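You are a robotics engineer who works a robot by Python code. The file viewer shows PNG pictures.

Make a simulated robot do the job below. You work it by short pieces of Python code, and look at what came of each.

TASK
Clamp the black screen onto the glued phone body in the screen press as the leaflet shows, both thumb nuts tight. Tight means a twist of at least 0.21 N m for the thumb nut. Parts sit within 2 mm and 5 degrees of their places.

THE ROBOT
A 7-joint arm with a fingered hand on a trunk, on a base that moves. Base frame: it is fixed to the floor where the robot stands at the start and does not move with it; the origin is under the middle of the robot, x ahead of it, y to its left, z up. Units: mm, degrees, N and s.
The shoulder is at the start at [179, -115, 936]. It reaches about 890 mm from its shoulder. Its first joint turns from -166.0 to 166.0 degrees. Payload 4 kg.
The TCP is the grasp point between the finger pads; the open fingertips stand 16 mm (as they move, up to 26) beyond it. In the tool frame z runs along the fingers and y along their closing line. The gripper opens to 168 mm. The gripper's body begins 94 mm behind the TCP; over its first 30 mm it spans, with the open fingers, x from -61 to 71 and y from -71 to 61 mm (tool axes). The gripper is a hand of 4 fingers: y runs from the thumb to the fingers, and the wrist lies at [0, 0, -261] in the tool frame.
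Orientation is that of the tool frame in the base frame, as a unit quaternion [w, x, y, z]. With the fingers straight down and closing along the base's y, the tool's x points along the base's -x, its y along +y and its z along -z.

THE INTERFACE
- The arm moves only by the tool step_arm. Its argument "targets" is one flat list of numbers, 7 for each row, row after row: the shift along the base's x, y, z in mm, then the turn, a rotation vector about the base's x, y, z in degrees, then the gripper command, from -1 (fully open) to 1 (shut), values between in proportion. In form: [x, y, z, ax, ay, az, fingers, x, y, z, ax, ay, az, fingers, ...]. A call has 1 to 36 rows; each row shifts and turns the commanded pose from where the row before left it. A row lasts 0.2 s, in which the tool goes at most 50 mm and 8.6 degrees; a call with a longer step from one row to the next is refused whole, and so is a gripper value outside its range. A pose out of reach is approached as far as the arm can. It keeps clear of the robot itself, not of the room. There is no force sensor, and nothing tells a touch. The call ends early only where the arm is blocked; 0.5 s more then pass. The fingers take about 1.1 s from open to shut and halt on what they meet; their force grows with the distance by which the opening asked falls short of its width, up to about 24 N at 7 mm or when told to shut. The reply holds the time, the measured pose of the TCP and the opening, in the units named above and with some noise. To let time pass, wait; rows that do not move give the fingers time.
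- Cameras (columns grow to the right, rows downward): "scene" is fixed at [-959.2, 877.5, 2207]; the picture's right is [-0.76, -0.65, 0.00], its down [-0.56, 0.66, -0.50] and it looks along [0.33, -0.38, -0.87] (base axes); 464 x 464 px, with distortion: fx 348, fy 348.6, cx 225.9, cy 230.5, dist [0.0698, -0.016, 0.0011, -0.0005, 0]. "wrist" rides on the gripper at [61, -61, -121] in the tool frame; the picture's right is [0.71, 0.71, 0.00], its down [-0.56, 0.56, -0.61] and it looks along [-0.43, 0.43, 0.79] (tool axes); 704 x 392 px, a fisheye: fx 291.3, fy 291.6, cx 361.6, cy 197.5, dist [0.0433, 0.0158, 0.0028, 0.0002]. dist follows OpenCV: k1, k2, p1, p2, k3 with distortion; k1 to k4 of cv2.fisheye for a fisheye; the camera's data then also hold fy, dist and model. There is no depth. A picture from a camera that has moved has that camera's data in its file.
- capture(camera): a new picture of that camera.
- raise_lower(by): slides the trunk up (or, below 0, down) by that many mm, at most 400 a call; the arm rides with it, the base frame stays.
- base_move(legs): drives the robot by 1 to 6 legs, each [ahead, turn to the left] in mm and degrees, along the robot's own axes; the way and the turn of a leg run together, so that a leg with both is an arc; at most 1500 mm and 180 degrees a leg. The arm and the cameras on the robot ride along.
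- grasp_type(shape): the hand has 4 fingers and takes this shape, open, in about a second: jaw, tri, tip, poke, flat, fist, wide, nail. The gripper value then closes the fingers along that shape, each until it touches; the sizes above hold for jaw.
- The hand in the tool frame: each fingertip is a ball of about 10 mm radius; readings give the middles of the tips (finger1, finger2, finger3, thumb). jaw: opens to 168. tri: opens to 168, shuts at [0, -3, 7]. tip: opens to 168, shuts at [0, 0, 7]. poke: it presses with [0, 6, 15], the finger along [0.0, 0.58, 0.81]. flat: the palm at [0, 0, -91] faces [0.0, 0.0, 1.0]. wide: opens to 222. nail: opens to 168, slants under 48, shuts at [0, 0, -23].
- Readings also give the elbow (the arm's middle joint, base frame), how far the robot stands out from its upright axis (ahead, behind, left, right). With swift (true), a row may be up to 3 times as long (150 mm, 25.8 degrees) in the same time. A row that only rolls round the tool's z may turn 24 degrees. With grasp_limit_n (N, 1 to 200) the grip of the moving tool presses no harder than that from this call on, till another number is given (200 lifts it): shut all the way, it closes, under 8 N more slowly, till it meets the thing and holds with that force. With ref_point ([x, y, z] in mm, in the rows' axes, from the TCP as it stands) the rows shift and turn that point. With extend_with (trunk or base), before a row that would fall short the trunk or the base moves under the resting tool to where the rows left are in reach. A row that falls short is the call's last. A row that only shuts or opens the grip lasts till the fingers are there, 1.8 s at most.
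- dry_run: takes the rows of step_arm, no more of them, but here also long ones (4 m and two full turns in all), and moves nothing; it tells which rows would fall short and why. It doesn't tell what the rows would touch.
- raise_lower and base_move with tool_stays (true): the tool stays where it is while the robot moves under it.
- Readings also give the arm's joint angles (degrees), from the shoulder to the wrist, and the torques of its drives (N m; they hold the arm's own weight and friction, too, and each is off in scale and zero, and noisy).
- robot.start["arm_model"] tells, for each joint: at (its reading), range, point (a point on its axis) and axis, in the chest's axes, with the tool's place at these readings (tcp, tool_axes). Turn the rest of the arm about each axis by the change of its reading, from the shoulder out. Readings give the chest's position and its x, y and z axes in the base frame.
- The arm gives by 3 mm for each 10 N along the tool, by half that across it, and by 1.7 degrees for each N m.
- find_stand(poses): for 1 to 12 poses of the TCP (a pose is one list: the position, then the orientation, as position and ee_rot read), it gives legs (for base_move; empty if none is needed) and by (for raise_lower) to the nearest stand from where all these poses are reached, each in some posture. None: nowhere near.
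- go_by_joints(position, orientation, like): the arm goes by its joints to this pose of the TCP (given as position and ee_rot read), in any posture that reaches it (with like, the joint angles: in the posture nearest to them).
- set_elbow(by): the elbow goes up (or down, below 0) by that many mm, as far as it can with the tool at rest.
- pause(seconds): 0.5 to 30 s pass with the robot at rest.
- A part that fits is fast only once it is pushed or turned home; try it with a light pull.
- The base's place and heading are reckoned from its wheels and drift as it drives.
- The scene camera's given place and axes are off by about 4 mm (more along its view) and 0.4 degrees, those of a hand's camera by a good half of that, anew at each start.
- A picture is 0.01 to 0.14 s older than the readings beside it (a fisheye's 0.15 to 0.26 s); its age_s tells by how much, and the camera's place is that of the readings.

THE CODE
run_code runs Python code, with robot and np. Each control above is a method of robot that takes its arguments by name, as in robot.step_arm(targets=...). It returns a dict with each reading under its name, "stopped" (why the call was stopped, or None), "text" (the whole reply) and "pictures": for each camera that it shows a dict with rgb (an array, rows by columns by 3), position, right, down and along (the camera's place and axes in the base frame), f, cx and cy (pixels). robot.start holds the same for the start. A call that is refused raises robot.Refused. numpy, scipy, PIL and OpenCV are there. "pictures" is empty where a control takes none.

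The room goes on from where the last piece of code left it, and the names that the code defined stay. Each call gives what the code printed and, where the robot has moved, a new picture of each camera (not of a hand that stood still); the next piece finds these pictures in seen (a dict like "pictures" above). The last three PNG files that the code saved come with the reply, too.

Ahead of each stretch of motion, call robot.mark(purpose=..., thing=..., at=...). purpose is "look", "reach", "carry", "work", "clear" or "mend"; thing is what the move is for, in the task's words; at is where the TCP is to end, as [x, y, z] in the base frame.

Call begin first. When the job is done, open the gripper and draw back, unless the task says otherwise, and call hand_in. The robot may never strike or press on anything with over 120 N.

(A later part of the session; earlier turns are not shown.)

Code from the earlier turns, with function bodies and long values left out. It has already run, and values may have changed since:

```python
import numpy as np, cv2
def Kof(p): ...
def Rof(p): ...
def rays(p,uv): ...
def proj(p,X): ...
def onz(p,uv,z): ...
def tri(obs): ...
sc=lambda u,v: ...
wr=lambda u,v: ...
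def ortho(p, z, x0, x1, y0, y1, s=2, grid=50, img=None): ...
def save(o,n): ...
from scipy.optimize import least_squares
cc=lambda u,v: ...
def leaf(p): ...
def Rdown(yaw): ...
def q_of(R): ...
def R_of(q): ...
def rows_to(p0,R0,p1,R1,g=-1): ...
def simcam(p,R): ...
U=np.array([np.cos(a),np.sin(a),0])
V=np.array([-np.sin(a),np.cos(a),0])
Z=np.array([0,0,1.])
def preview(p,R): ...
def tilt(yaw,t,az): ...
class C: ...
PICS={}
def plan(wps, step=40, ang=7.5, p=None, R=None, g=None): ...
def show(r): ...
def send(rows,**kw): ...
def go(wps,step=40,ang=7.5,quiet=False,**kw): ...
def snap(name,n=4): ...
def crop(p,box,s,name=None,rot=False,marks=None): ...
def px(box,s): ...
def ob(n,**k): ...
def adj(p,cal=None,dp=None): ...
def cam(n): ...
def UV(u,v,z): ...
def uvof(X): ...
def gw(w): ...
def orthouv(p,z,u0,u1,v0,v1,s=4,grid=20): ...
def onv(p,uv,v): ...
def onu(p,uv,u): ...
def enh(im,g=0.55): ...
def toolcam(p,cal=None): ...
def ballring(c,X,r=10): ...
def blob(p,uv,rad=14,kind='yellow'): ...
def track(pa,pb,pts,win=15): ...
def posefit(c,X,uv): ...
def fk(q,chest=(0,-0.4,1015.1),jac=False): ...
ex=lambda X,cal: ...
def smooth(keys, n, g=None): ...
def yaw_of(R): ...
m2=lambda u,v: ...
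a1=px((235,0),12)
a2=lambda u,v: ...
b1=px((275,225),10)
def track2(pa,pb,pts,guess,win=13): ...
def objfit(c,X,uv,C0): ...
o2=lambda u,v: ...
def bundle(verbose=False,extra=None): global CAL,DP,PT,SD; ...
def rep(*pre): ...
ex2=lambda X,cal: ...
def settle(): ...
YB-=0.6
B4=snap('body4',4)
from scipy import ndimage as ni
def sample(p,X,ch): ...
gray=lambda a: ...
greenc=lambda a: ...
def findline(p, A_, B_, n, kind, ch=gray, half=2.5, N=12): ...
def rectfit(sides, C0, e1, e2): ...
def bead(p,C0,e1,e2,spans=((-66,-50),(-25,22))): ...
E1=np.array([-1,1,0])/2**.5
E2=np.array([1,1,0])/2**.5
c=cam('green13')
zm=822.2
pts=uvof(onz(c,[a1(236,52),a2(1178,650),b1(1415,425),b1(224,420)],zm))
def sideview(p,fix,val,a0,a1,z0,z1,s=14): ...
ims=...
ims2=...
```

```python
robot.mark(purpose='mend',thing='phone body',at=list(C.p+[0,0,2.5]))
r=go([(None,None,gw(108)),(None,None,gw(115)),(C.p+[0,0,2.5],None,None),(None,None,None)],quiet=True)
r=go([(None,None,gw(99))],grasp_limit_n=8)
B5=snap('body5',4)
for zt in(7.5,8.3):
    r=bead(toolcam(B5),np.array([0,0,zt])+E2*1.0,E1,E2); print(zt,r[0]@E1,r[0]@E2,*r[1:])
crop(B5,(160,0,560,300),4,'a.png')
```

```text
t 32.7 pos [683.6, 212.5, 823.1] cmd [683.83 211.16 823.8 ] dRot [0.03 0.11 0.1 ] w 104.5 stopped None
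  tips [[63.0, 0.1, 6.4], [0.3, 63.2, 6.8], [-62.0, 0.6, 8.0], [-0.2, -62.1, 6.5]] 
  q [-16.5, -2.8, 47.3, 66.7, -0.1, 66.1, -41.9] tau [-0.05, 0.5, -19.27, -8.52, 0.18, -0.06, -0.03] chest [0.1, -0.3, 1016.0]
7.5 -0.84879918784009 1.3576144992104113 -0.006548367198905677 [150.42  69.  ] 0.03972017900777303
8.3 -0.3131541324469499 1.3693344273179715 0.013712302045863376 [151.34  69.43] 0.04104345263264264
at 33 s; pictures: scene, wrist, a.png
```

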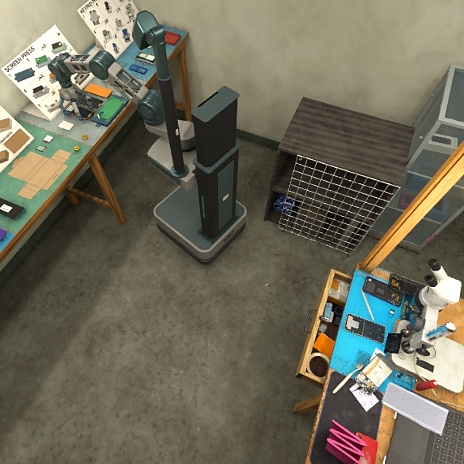

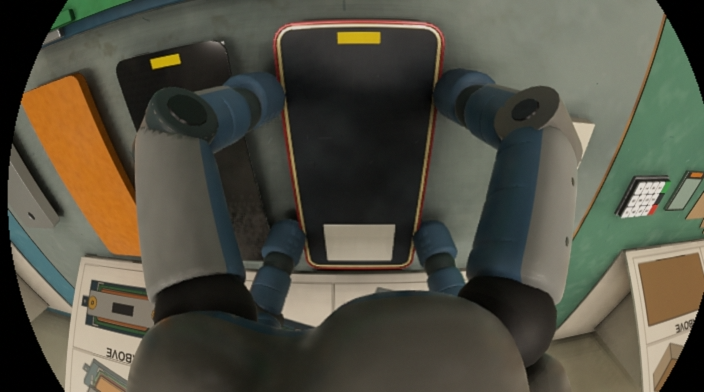

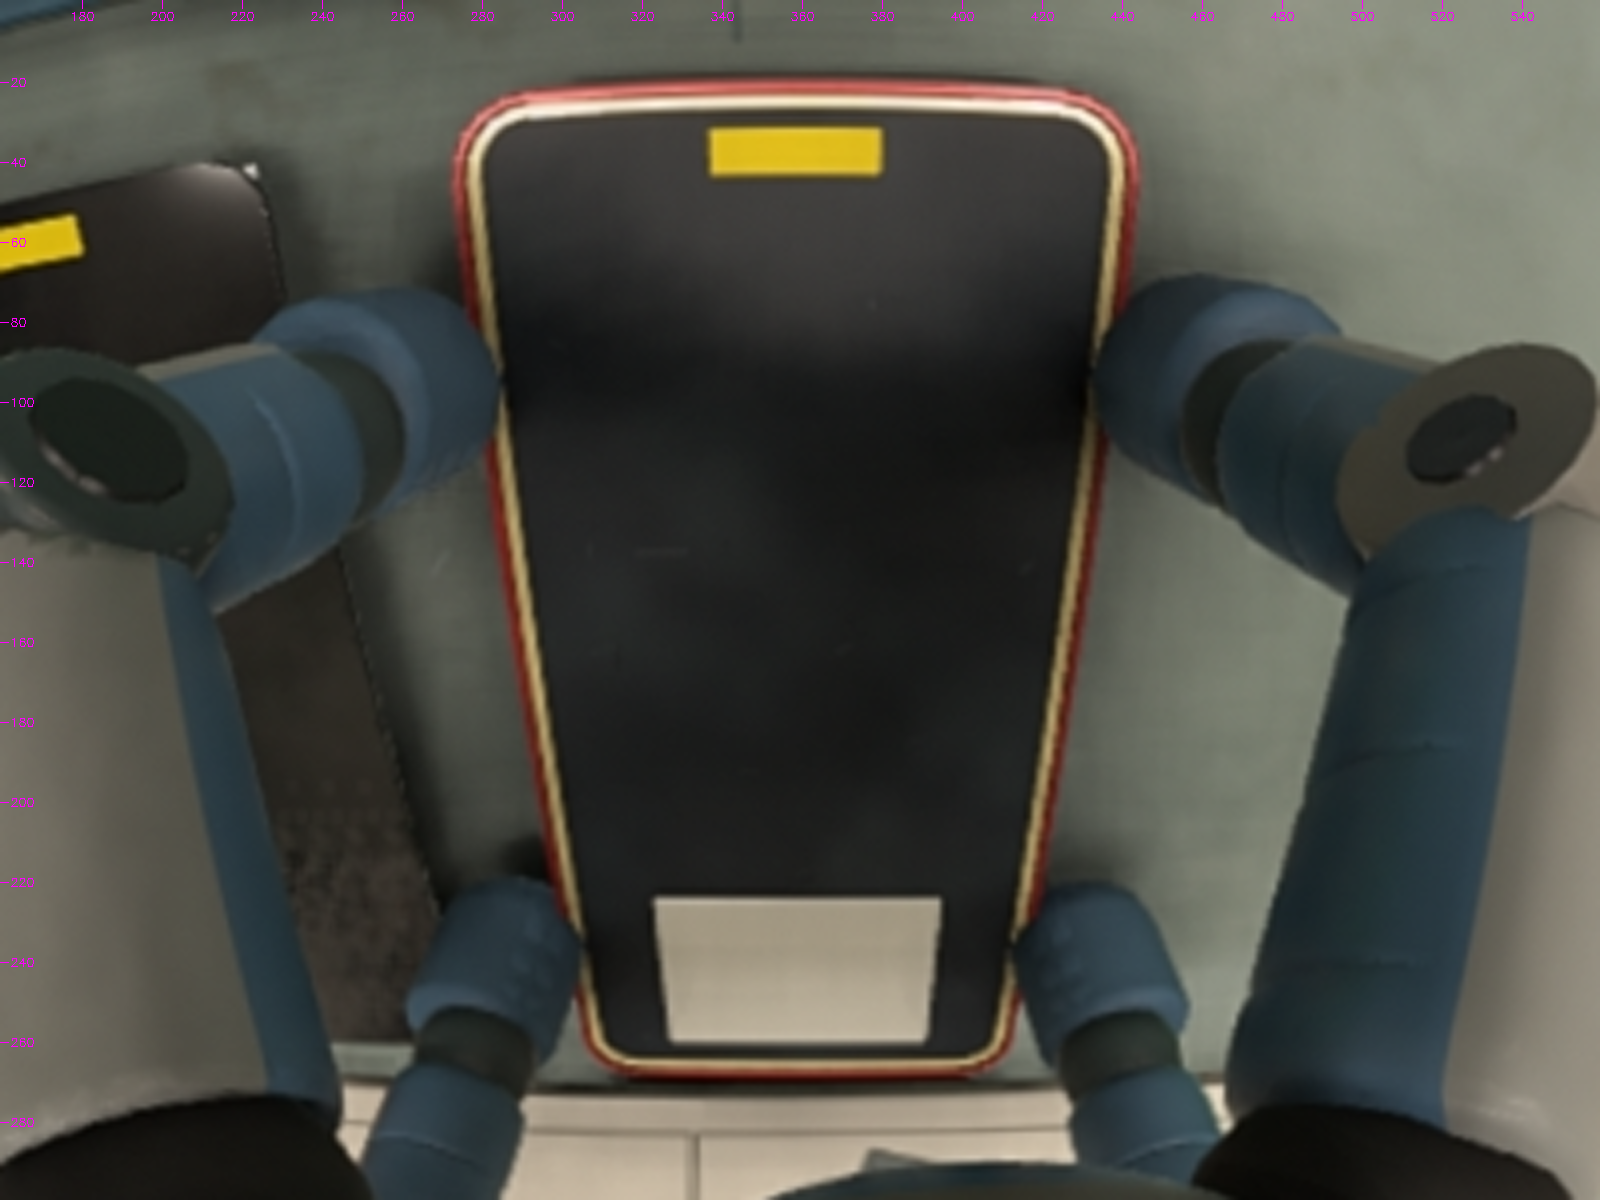

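```python
robot.mark(purpose='carry',thing='phone body',at=list(UV(570.7,-79.6,844)))
r=go([(C.p+[0,0,12],None,None,6),(C.p+[0,0,30]-U*3,None,None,10)])
B6=snap('body6',3)
for zt in(8.,):
    r=bead(toolcam(B6),np.array([0,0,zt])+E2*1.0,E1,E2); print(zt,r[0]@E1,r[0]@E2,*r[1:])
```

```text
t 34.0 pos [680.1, 209.8, 853.7] cmd [680.96 210.31 853.8 ] dRot [ 0.    0.   -0.01] w 98.1 stopped None
  tips [[59.0, -0.3, 6.2], [-0.7, 59.1, 5.3], [-58.7, 0.3, 6.1], [-0.2, -58.4, 5.9]] 
  q [-16.5, -2.9, 44.1, 66.2, -0.2, 69.8, -41.8] tau [0.03, 0.39, -19.1, -8.03, 0.0, -0.13, -0.09] chest [0.2, -0.3, 1016.0]
8.0 0.9349977295619458 0.9727164149507698 -0.03866455389655764 [153.58  74.32] 0.07708531974436283
at 34 s; pictures: scene, wrist
```

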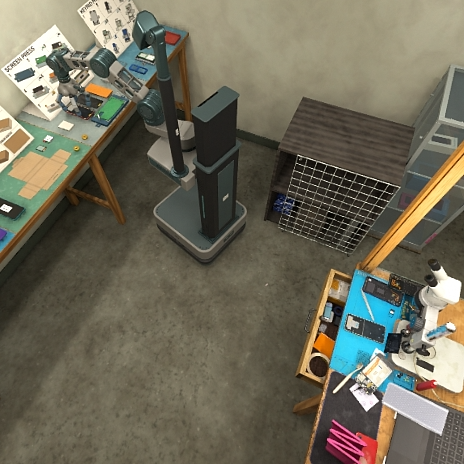

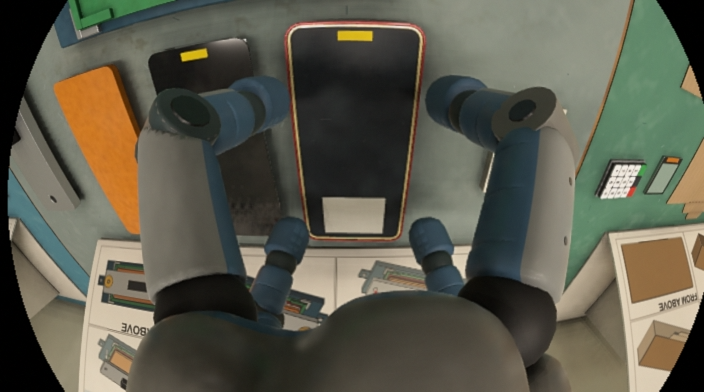

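```python
r=settle(); B7=snap('body7',4)
rb=bead(cam('body7'),UV(714.7,10,815.5),U,V,((-66,0),(0,66))); print(uvof(rb[0]),rb[1:]); print(uvof(cam('body7')['position']),uvof(cam('body2')['position']))
q=dict(B7); q['rgb']=enh(B7['rgb'],.7)
c=toolcam(B7); tips=r['fingertips']
row=[]
for t in tips:
    m=proj(c,t)[0].round().astype(int)
    row.append(crop(q,(m[0]-38,m[1]-33,m[0]+42,m[1]+37),9,marks=[ballring(c,t,9),proj(c,t)]))
save(np.vstack([np.hstack([row[3],row[0]]),np.hstack([row[2],row[1]])]),'a.png')
```

```text
[714.19   9.52 815.5 ] (np.float64(1.9633324041904878), array([151.67,  70.59]), np.float64(1.0225345696860728))
[625.11  11.53 975.4 ] [629.21  12.97 970.11]
at 34 s; pictures: scene, wrist, a.png
```

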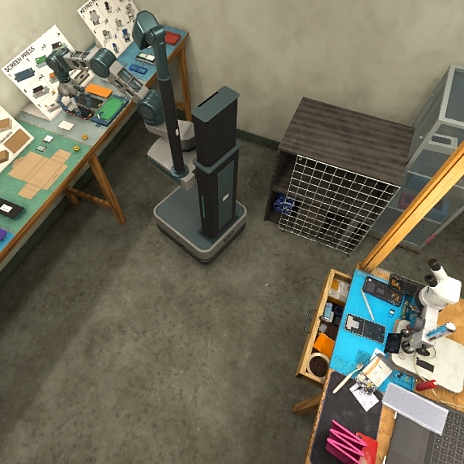

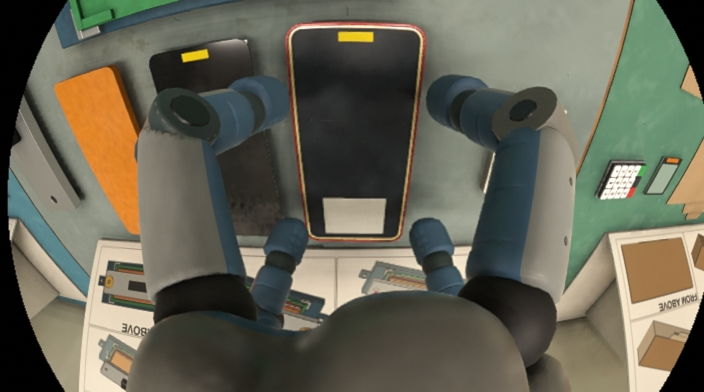

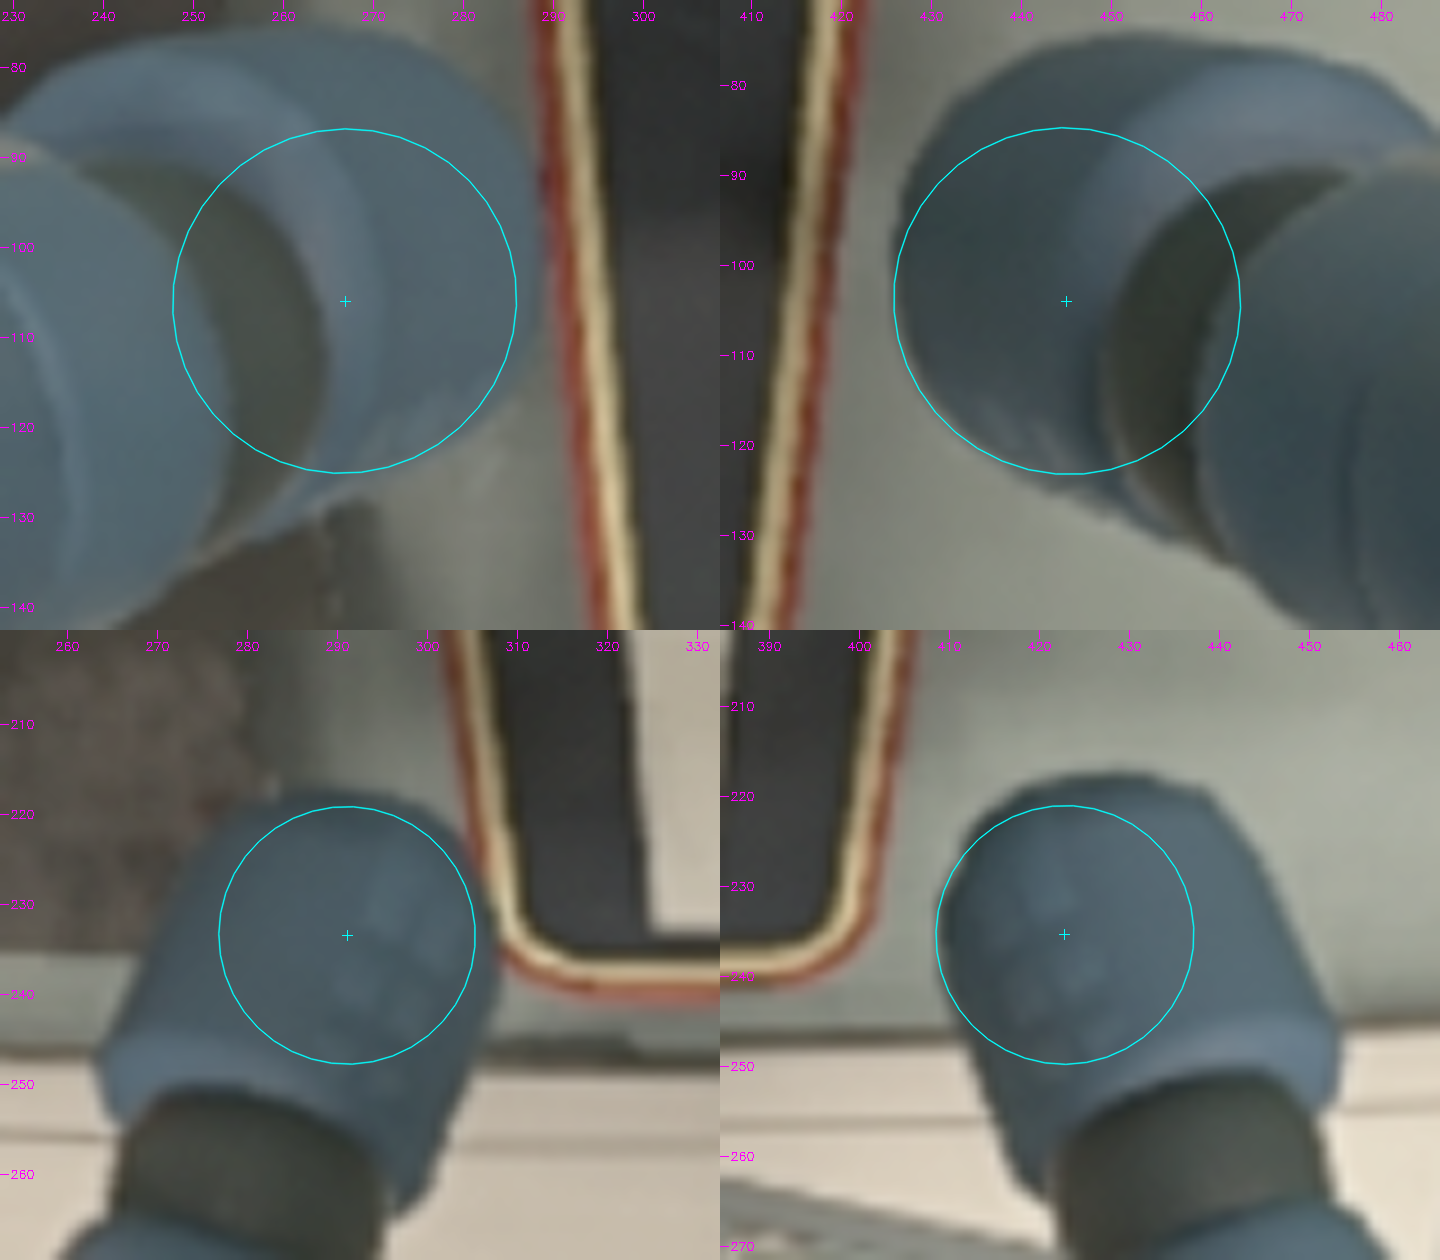

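```python
c=cam('body7'); C0=UV(714.2,8.8,815.5)
for i in range(2):
    rb=bead(c,C0,U,V,((-66,-45),(-5,45))); C0=rb[0]; print(uvof(rb[0]),rb[1:])
print(uvof(onz(c,[blob(B7,(355,37),24)],815.5)),uvof(onz(c,[blob(B7,(195,55),24)],810.1)),uvof(C.p))
save(orthouv(c,815.5,625,810,-70,80,6,10),'a.png')
```

```text
[714.04   6.8  815.5 ] (np.float64(-1.10245603025449), array([151.6 ,  69.62]), np.float64(0.0672559601455589))
[714.03   6.73 815.5 ] (np.float64(-1.1892390174991259), array([151.57,  69.68]), np.float64(0.04390063349229223))
[[643.6    8.31 815.5 ]] [[647.17 -87.27 810.1 ]] [712.63   9.49 853.8 ]
at 34 s; pictures: a.png
```

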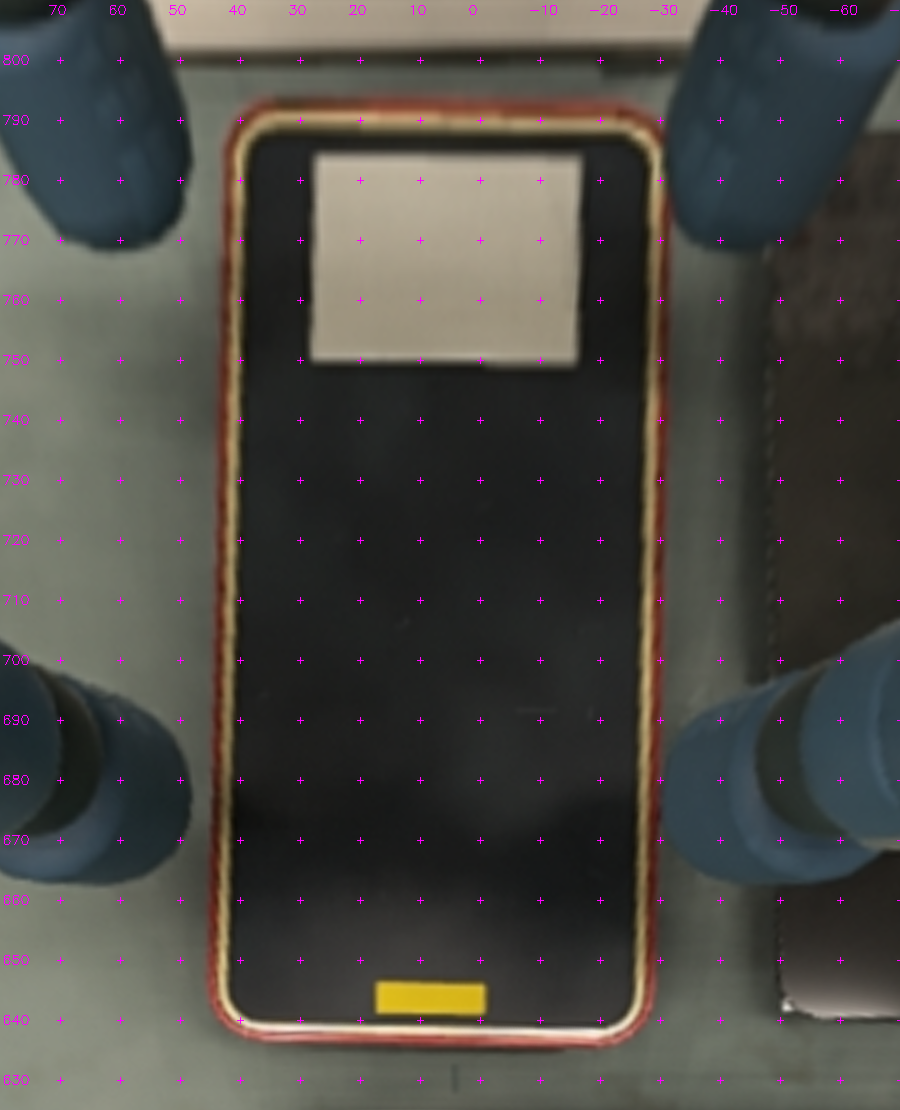

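```python
YB-=0.5
p2=C.p+U*2.2; p2[2]=821.2
robot.mark(purpose='mend',thing='phone body',at=list(p2))
r=go([(p2+[0,0,26],Rdown(YB),gw(118)),(p2+[0,0,18],None,None),(p2+[0,0,3],None,None,6),(p2,None,None)])
r=settle(); show(r)
B8=snap('body8',3)
crop(B8,(160,0,560,300),4,'a.png')
```

```text
t 36.1 pos [682.4, 209.7, 821.0] cmd [683.07 210.93 821.2 ] dRot [0.06 0.22 0.02] w 116.2 stopped None
  tips [[66.9, 0.4, 6.4], [0.3, 68.0, 6.5], [-69.3, 0.4, 5.6], [-0.2, -67.5, 6.0]] 
  q [-16.4, -3.0, 47.1, 67.5, -0.1, 65.6, -41.4] tau [-0.45, 0.4, -19.22, -7.95, 0.01, -0.15, -0.08] chest [0.1, -0.4, 1016.0]
t 36.6 pos [682.5, 209.7, 820.8] cmd [683.07 210.93 821.2 ] dRot [0.06 0.22 0.02] w 116.2 stopped None
  tips [[66.9, 0.4, 6.4], [0.3, 68.0, 6.5], [-69.3, 0.4, 5.6], [-0.2, -67.5, 6.0]] 
  q [-16.4, -3.0, 47.1, 67.5, -0.1, 65.5, -41.4] tau [-0.13, 0.11, -19.24, -8.5, -0.04, -0.06, -0.03] chest [0.1, -0.4, 1016.0]
at 37 s; pictures: scene, wrist, a.png
```

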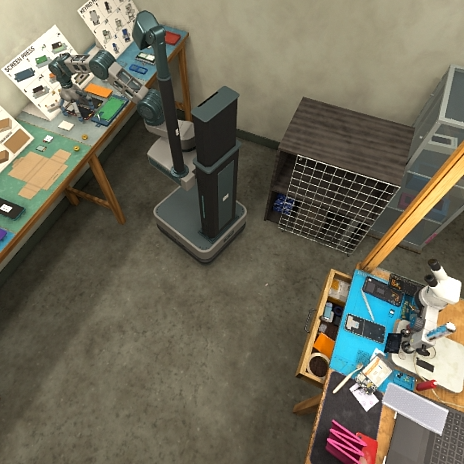

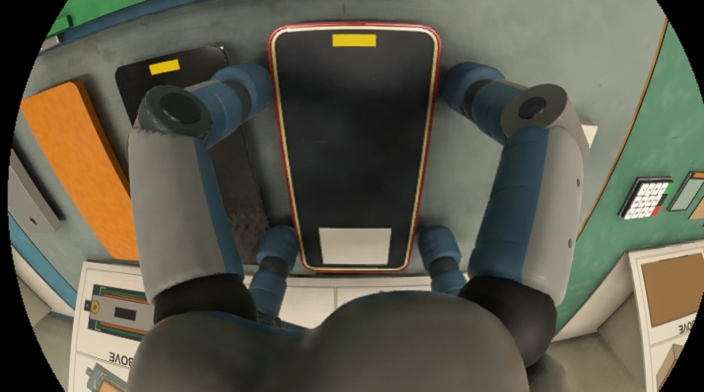

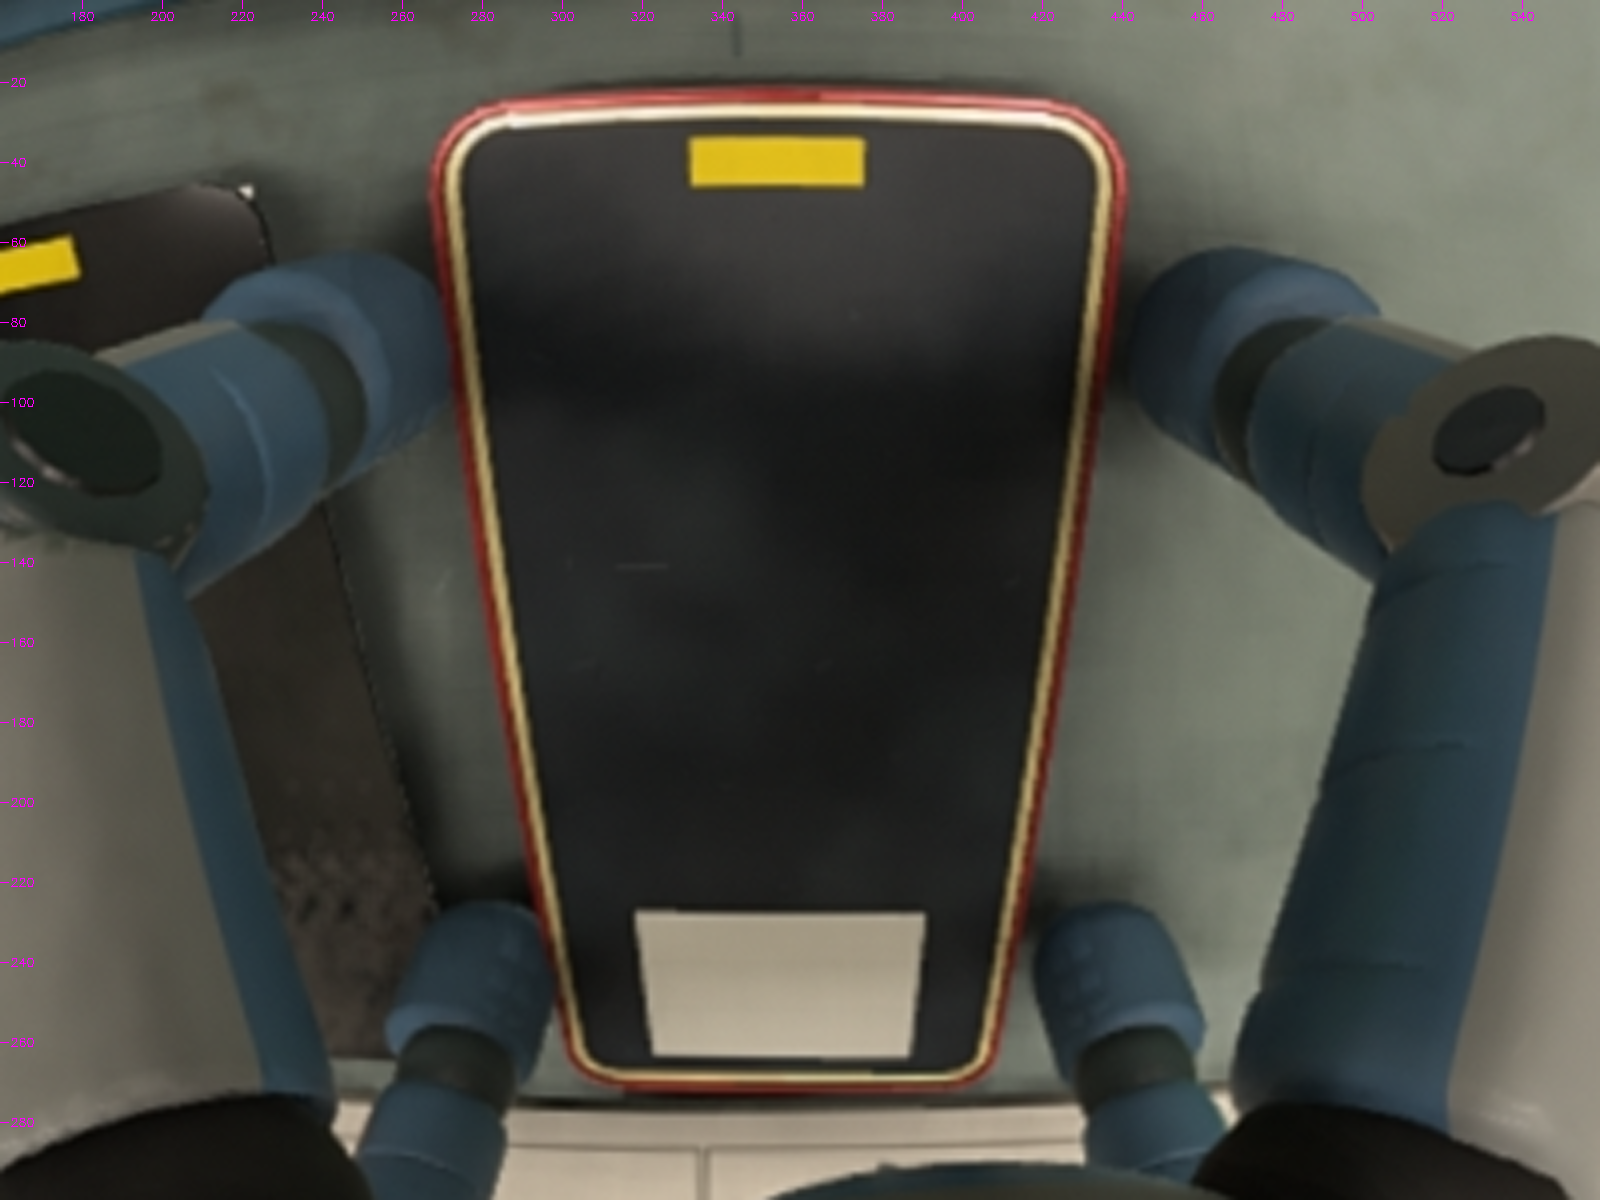

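```python
r=go([(C.p-[0,0,0.8],None,None),(None,None,gw(94))],grasp_limit_n=15)
B9=snap('body9',3)
def inhand(p,zt=5.,L=151.0):
    C0=np.array([0,0,zt])+E2*1.2
    for i in range(3):
        r=bead(toolcam(p),C0,E1,E2); C0=r[0].copy(); C0[2]+=(L/r[2][0]-1)*(121+C0[2])
    print('in hand: along %.2f across %.2f z %.2f ang %.2f'%(r[0]@E1,r[0]@E2,r[0][2],r[1]),r[2],r[3]); return r
inhand(B9)
robot.mark(purpose='carry',thing='phone body',at=list(UV(570.7,-79.6,844)))
r=go([(C.p+[0,0,12],None,None,4)]); 
B10=snap('body10',3); inhand(B10)
```

```text
t 37.5 pos [682.0, 209.7, 820.4] cmd [683.07 210.93 820.4 ] dRot [0.06 0.22 0.02] w 102.6 stopped None
  tips [[61.8, -0.4, 6.9], [-0.3, 61.1, 7.2], [-62.2, 1.1, 7.0], [-0.1, -61.0, 5.6]] 
  q [-16.4, -3.0, 47.2, 67.6, -0.2, 65.3, -41.3] tau [0.13, 0.59, -19.93, -8.27, -0.12, -0.14, 0.0] chest [0.1, -0.4, 1016.0]
in hand: along 0.29 across 0.89 z 4.44 ang 0.07 [151.   69.3] 0.03677920984232941
t 38.4 pos [682.9, 210.5, 832.7] cmd [683.07 210.93 832.4 ] dRot [0.06 0.22 0.02] w 103.2 stopped None
  tips [[61.8, -0.4, 6.9], [-0.3, 61.1, 7.2], [-62.2, 1.1, 7.0], [-0.1, -61.0, 5.6]] 
  q [-16.4, -3.0, 46.4, 66.5, -0.1, 67.3, -41.3] tau [-0.11, 0.6, -19.4, -9.43, 0.08, 0.02, -0.03] chest [0.1, -0.4, 1016.0]
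in hand: along 0.31 across 0.94 z 4.46 ang 0.06 [151.    69.46] 0.030892119384773764
at 38 s; pictures: scene, wrist
```

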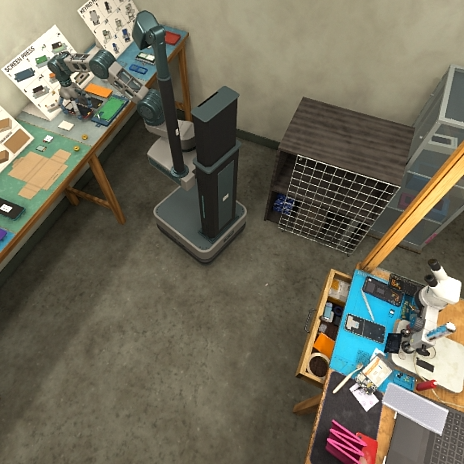

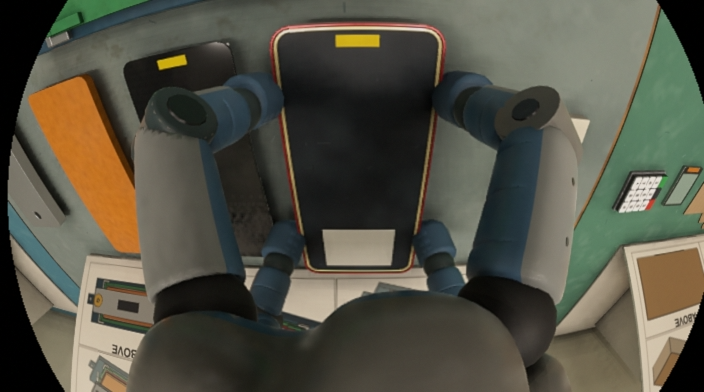

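```python
YP=-117.85
pp=UV(570.7,-79.6,841)-Rdown(YP).apply(E1*0.3+E2*0.95)
robot.mark(purpose='carry',thing='phone body',at=list(pp))
y0=yaw_of(C.R);p0=C.p.copy()
wp=smooth([(0,p0,y0),(0.1,p0+[-2,-1,20],y0),(0.28,UV(690,-8,884),y0-14),(0.52,UV(622,-56,894),y0-54),(0.75,pp+[0,0,45],YP+4),(0.84,pp+[0,0,24],YP),(0.94,pp+[0,0,4],YP),(1,pp,YP)],19)
r=go(wp); r=settle()
B11=snap('body11',5); inhand(B11)
crop(B11,(160,0,560,310),4,'a.png')
```

```text
t 42.9 pos [569.8, 83.1, 840.6] cmd [568.96  84.78 841.  ] dRot [0.   0.   0.21] w 103.0 stopped None
  tips [[61.8, -0.4, 6.9], [-0.3, 61.1, 7.2], [-62.2, 1.1, 7.0], [-0.1, -61.0, 5.6]] 
  q [-23.2, 20.3, 17.6, 111.8, 0.0, 50.6, 30.4] tau [0.16, 0.2, -13.76, -8.08, -0.08, -0.11, 0.02] chest [0.2, -0.4, 1015.9]
in hand: along 0.24 across 0.94 z 4.52 ang 0.05 [151.07  69.56] 0.039392701831229004
at 43 s; pictures: scene, wrist, a.png
```

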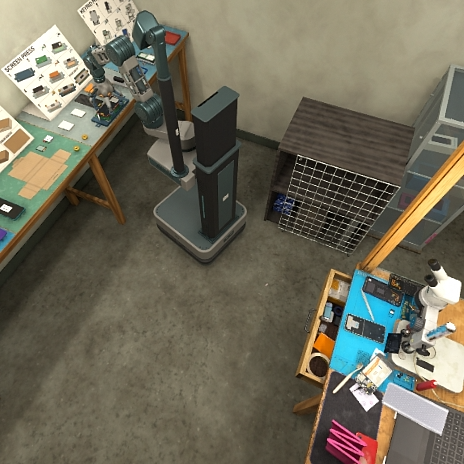

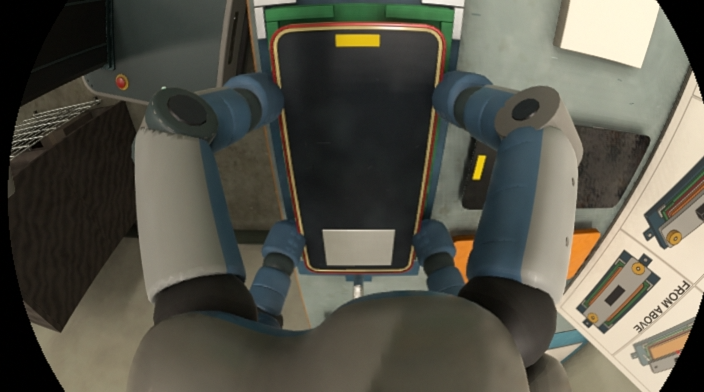

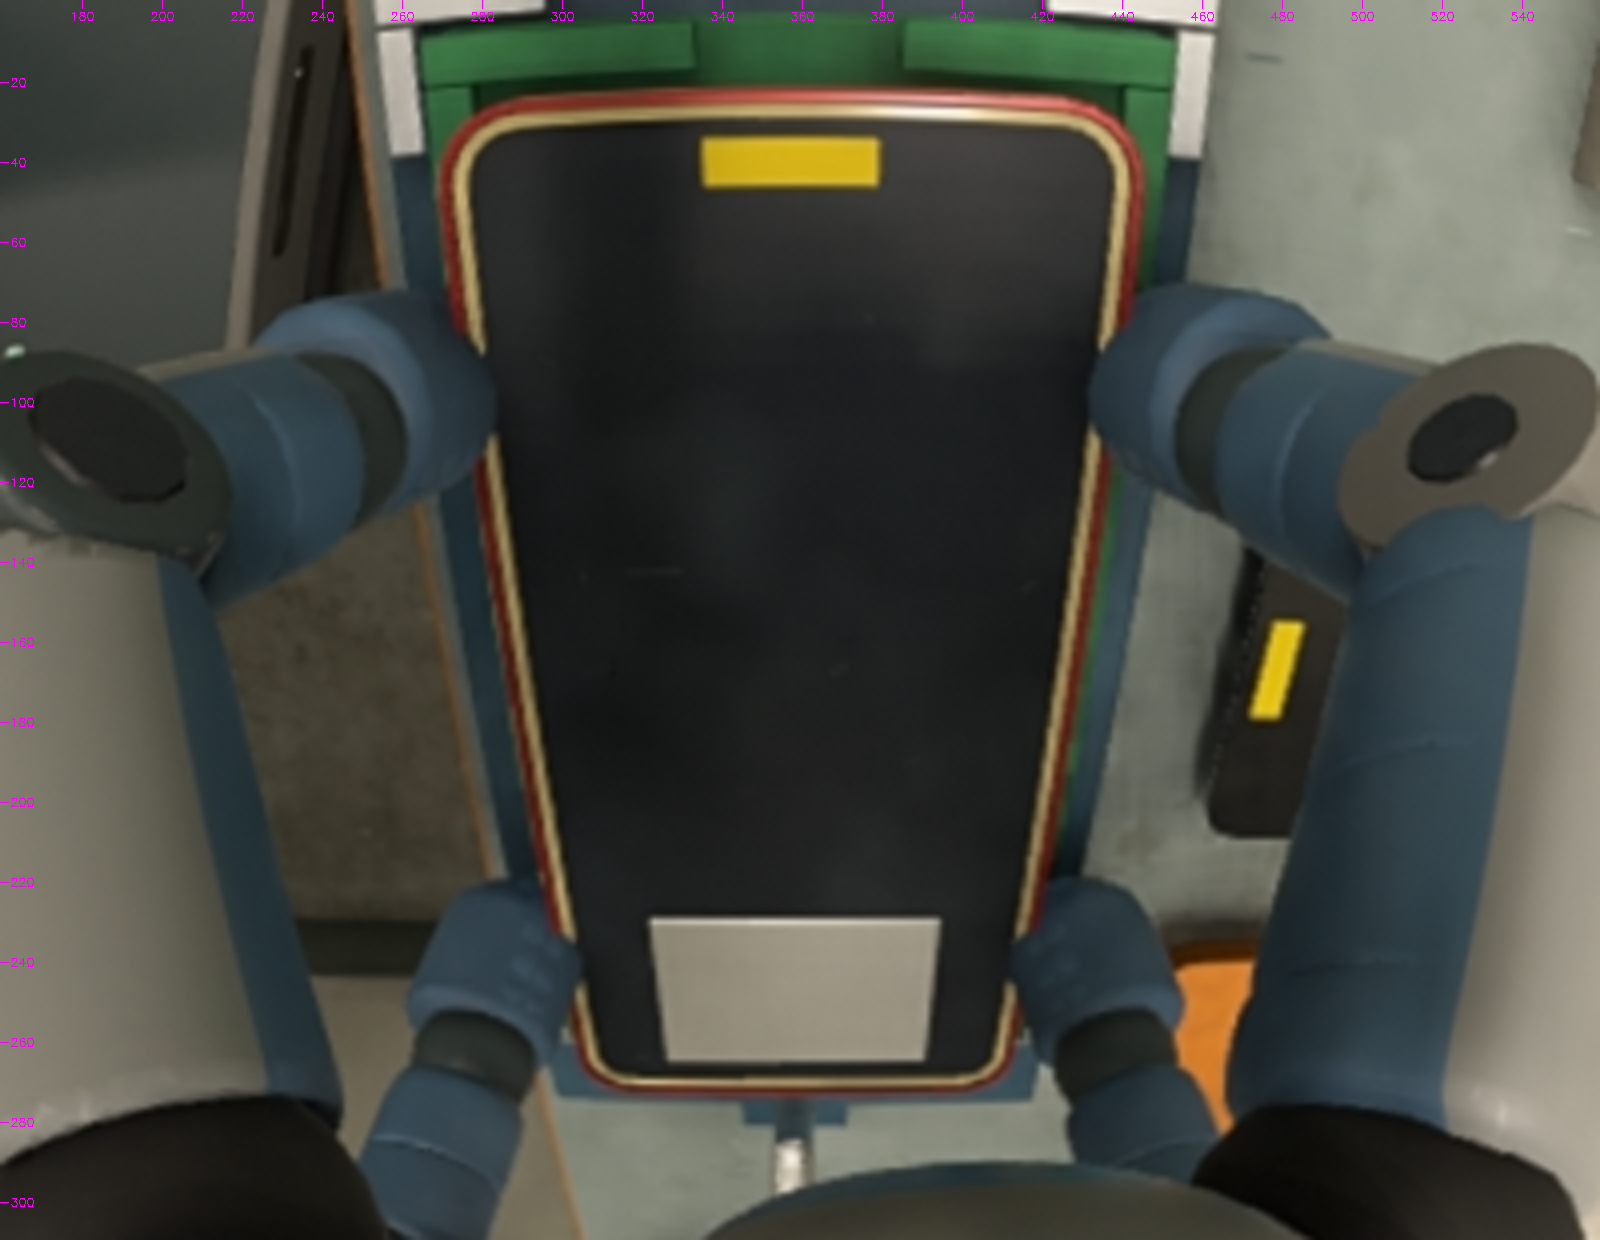

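```python
c=cam('body11'); print('cam',uvof(c['position']))
rb=bead(c,UV(570.7,-79.6,c['position'][2]-121.0-4.5),-V,U); print('body',uvof(rb[0]),rb[1:])
zm=821.8
save(np.vstack([orthouv(c,zm,515,625,-25,15,9,5).transpose(1,0,2),orthouv(cam('green13'),zm,515,625,-25,15,9,5).transpose(1,0,2)]),'a.png')
def leftend(c,zm=821.8,u0=569.5,v0=-1.7):
    P_=lambda u,v:UV(u0+u,v0+v,zm); o={}
    o['in_near']=uvof(findline(c,P_(-34,-.4),P_(-15,-.2),V,'up',greenc,2,6)).mean(0)
    o['in_far']=uvof(findline(c,P_(15,.2),P_(34,.4),V,'up',greenc,2,6)).mean(0)
    o['out_near']=uvof(findline(c,P_(-43,0.8),P_(-43,3.8),U,'up',greenc,1.2,4)).mean(0)
    o['out_far']=uvof(findline(c,P_(43,1.8),P_(43,4.8),U,'down',greenc,1.2,4)).mean(0)
    o['notch_near']=uvof(findline(c,P_(-11.6,1.3),P_(-11.6,3.8),U,'down',greenc,1.8,4)).mean(0)
    o['notch_far']=uvof(findline(c,P_(11.6,1.5),P_(11.6,4),U,'up',greenc,1.8,4)).mean(0)
    for k in o: print(k,o[k])
    return o
o=leftend(c); o=leftend(cam('green13'))
def earR(c,z=803.5,u0=571.7,v0=-211):
    a=uvof(findline(c,UV(u0-12,v0-1,z),UV(u0-12,v0+1,z),U,'down',gray,3.5,4)).mean(0); b=uvof(findline(c,UV(u0+12,v0-1,z),UV(u0+12,v0+1,z),U,'up',gray,3.5,4)).mean(0)
    print('ear',a,b,(a+b)/2)
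earR(c); earR(cam('green13'))
save(enh(crop(B11,(285,245,435,305),10),.7),'b.png')
```

```text
cam [571.79   6.35 961.7 ]
body [571.29 -80.47 836.2 ] (np.float64(1.0864004225519168), array([151.11,  69.45]), np.float64(0.047296364553197634))
in_near [545.    -1.72 821.8 ]
in_far [594.    -1.01 821.8 ]
out_near [525.66   0.6  821.8 ]
out_far [612.22   1.6  821.8 ]
notch_near [558.77   0.85 821.8 ]
notch_far [582.2    1.05 821.8 ]
in_near [545.    -1.92 821.8 ]
in_far [594.    -1.08 821.8 ]
out_near [526.56   0.6  821.8 ]
out_far [611.56   1.6  821.8 ]
notch_near [557.64   0.85 821.8 ]
notch_far [581.1    1.05 821.8 ]
ear [ 561.15 -211.    803.5 ] [ 584.67 -211.    803.5 ] [ 572.91 -211.    803.5 ]
ear [ 559.91 -211.    803.5 ] [ 583.99 -211.    803.5 ] [ 571.95 -211.    803.5 ]
at 43 s; pictures: a.png, b.png
```

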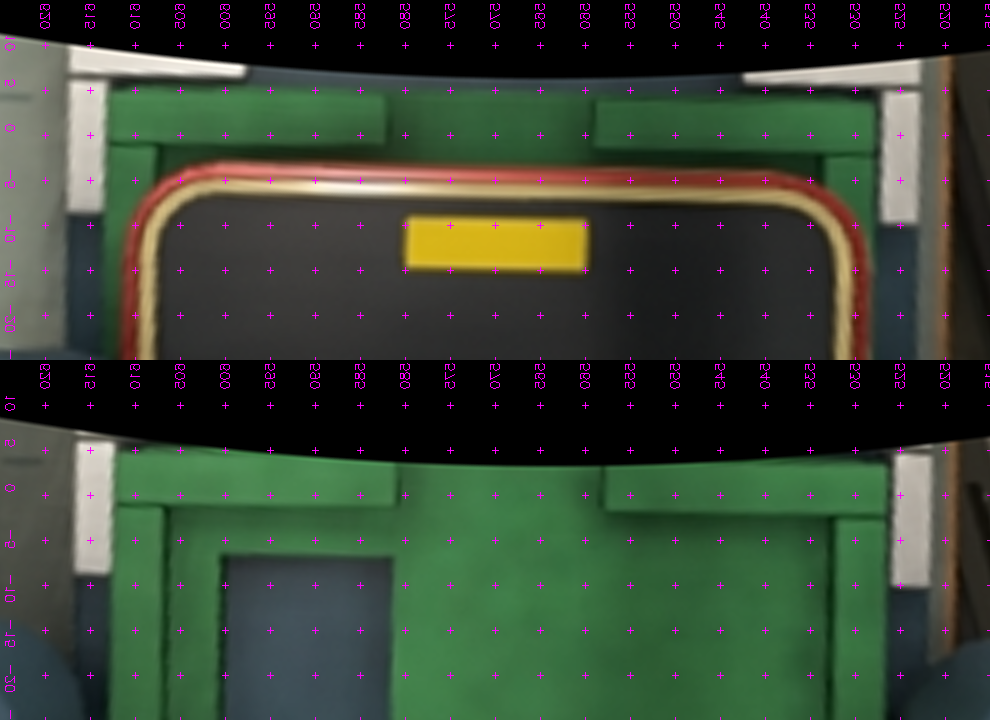

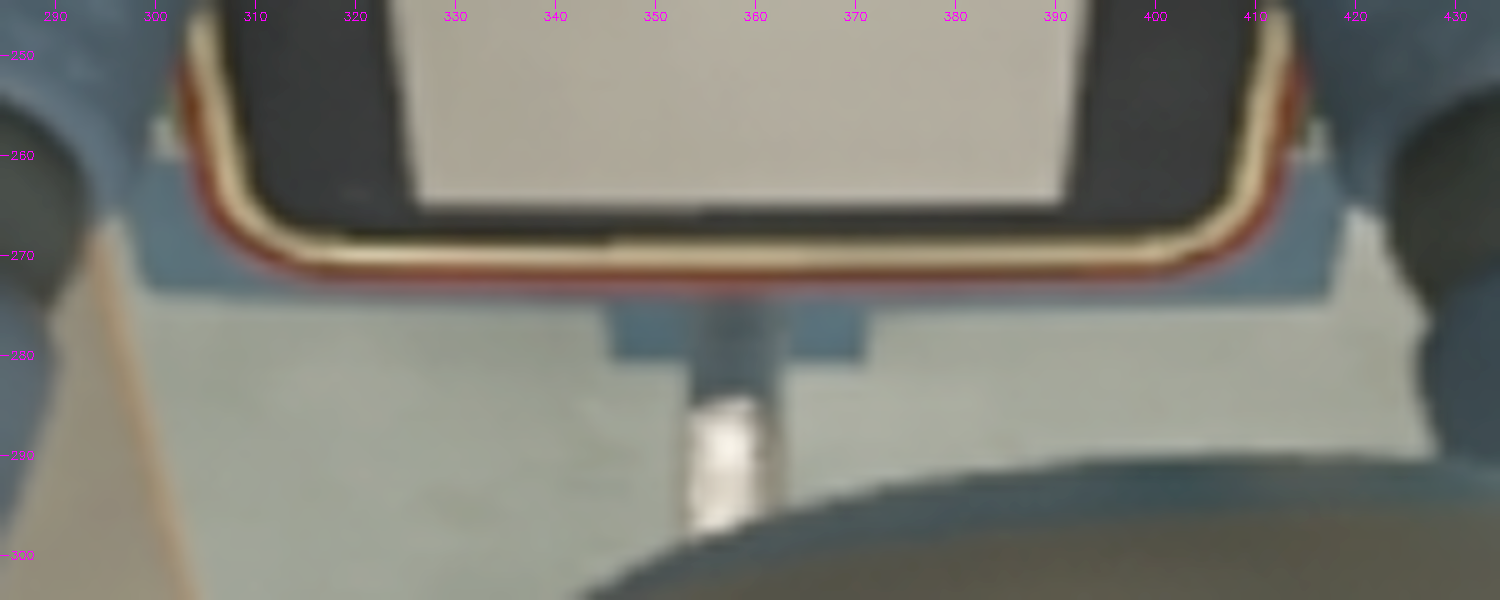

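```python
p=C.p+U*0.4+V*0.8; p[2]=837.3; YP-=0.2
robot.mark(purpose='carry',thing='phone body',at=list(p))
r=go([(p,Rdown(YP),None,2)],quiet=True); r=settle(); show(r)
def check_body(name):
    snap(name,5); c=cam(name); rh=inhand(PICS[name])
    rb=bead(c,UV(570.7,-79.6,c['position'][2]-121.0-rh[0][2]),-V,U); b=uvof(rb[0]); print('cam',uvof(c['position']),'body',b,rb[1:])
    o=leftend(c,u0=570.2); earR(c); return c
c=check_body('body12')
crop(PICS['body12'],(240,0,480,100),6,'a.png')
```

```text
t 44.7 pos [569.0, 84.5, 837.1] cmd [569.12  85.66 837.3 ] dRot [-0.06  0.1  -0.1 ] w 103.0 stopped None
  tips [[61.8, -0.4, 6.9], [-0.3, 61.1, 7.2], [-62.2, 1.1, 7.0], [-0.1, -61.0, 5.6]] 
  q [-23.4, 20.4, 18.0, 112.1, 0.0, 49.9, 31.0] tau [0.24, 0.4, -13.24, -7.85, 0.02, -0.07, -0.05] chest [0.1, -0.4, 1015.9]
in hand: along 0.24 across 0.92 z 4.52 ang 0.04 [151.06  69.56] 0.03904063917880762
cam [571.91   6.71 957.8 ] body [570.65 -80.08 832.28] (np.float64(0.4739148781377019), array([151.09,  69.46]), np.float64(0.04231765679296018))
in_near [545.7   -2.29 821.8 ]
in_far [594.7   -1.72 821.8 ]
out_near [527.35   0.6  821.8 ]
out_far [613.99   1.6  821.8 ]
notch_near [558.25   0.85 821.8 ]
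notch_far [581.65   1.05 821.8 ]
ear [ 559.61 -211.    803.5 ] [ 583.68 -211.    803.5 ] [ 571.64 -211.    803.5 ]
at 45 s; pictures: scene, wrist, a.png
```

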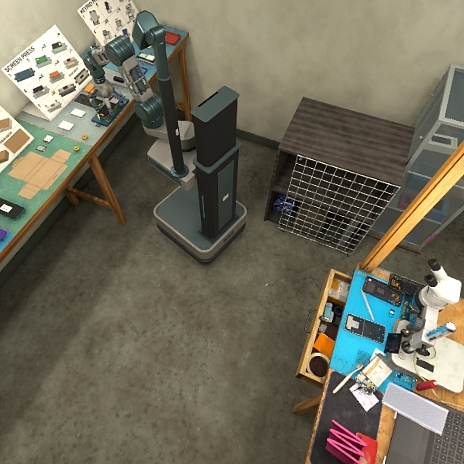

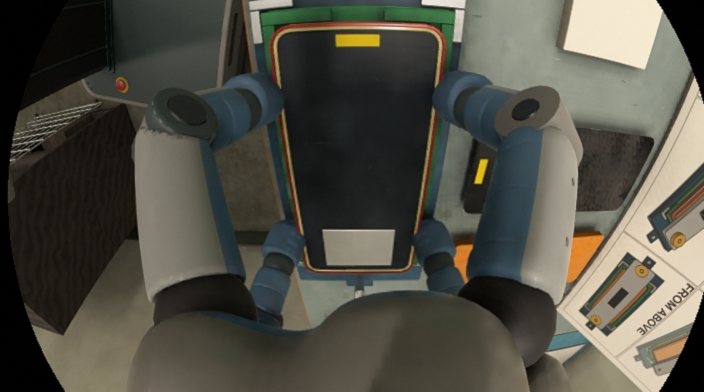

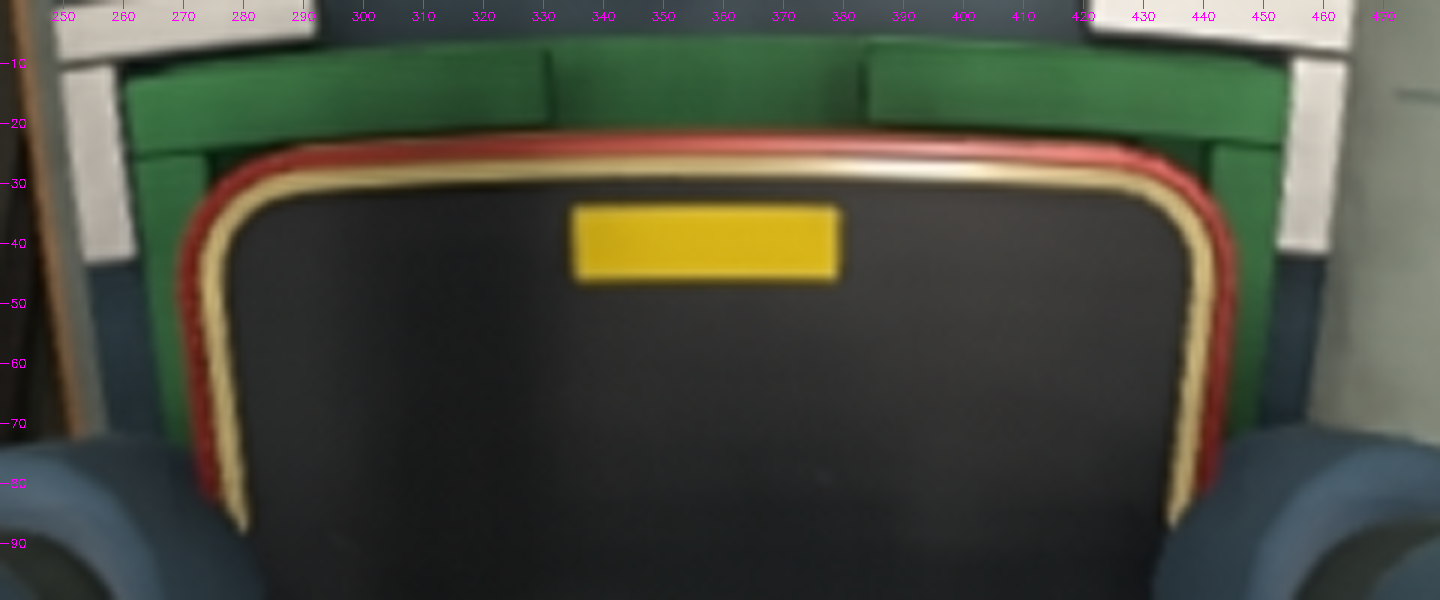

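```python
r=go([(C.p-[0,0,1.6],None,None)],quiet=True); r=settle(); show(r)
c=check_body('body13')
crop(PICS['body13'],(240,0,480,100),6,'a.png')
```

```text
t 45.9 pos [568.5, 85.3, 835.5] cmd [569.12  85.66 835.7 ] dRot [-0.06  0.1  -0.1 ] w 102.9 stopped None
  tips [[61.8, -0.4, 6.9], [-0.3, 61.1, 7.2], [-62.2, 1.1, 7.0], [-0.1, -61.0, 5.6]] 
  q [-23.4, 20.4, 18.2, 112.2, 0.0, 49.6, 31.1] tau [0.17, 0.5, -13.61, -7.97, -0.03, -0.09, -0.03] chest [0.1, -0.4, 1015.9]
in hand: along 0.23 across 0.93 z 4.52 ang 0.05 [151.05  69.56] 0.04123829420382563
cam [571.34   6.56 957.4 ] body [570.3  -80.37 831.89] (np.float64(0.5593915823401542), array([151.24,  69.47]), np.float64(0.04821195210507767))
in_near [545.7   -2.56 821.8 ]
in_far [594.7   -2.02 821.8 ]
out_near [526.48   0.6  821.8 ]
out_far [613.76   1.6  821.8 ]
notch_near [557.55   0.85 821.8 ]
notch_far [581.18   1.05 821.8 ]
ear [ 559.42 -211.    803.5 ] [ 583.54 -211.    803.5 ] [ 571.48 -211.    803.5 ]
at 46 s; pictures: scene, wrist, a.png
```

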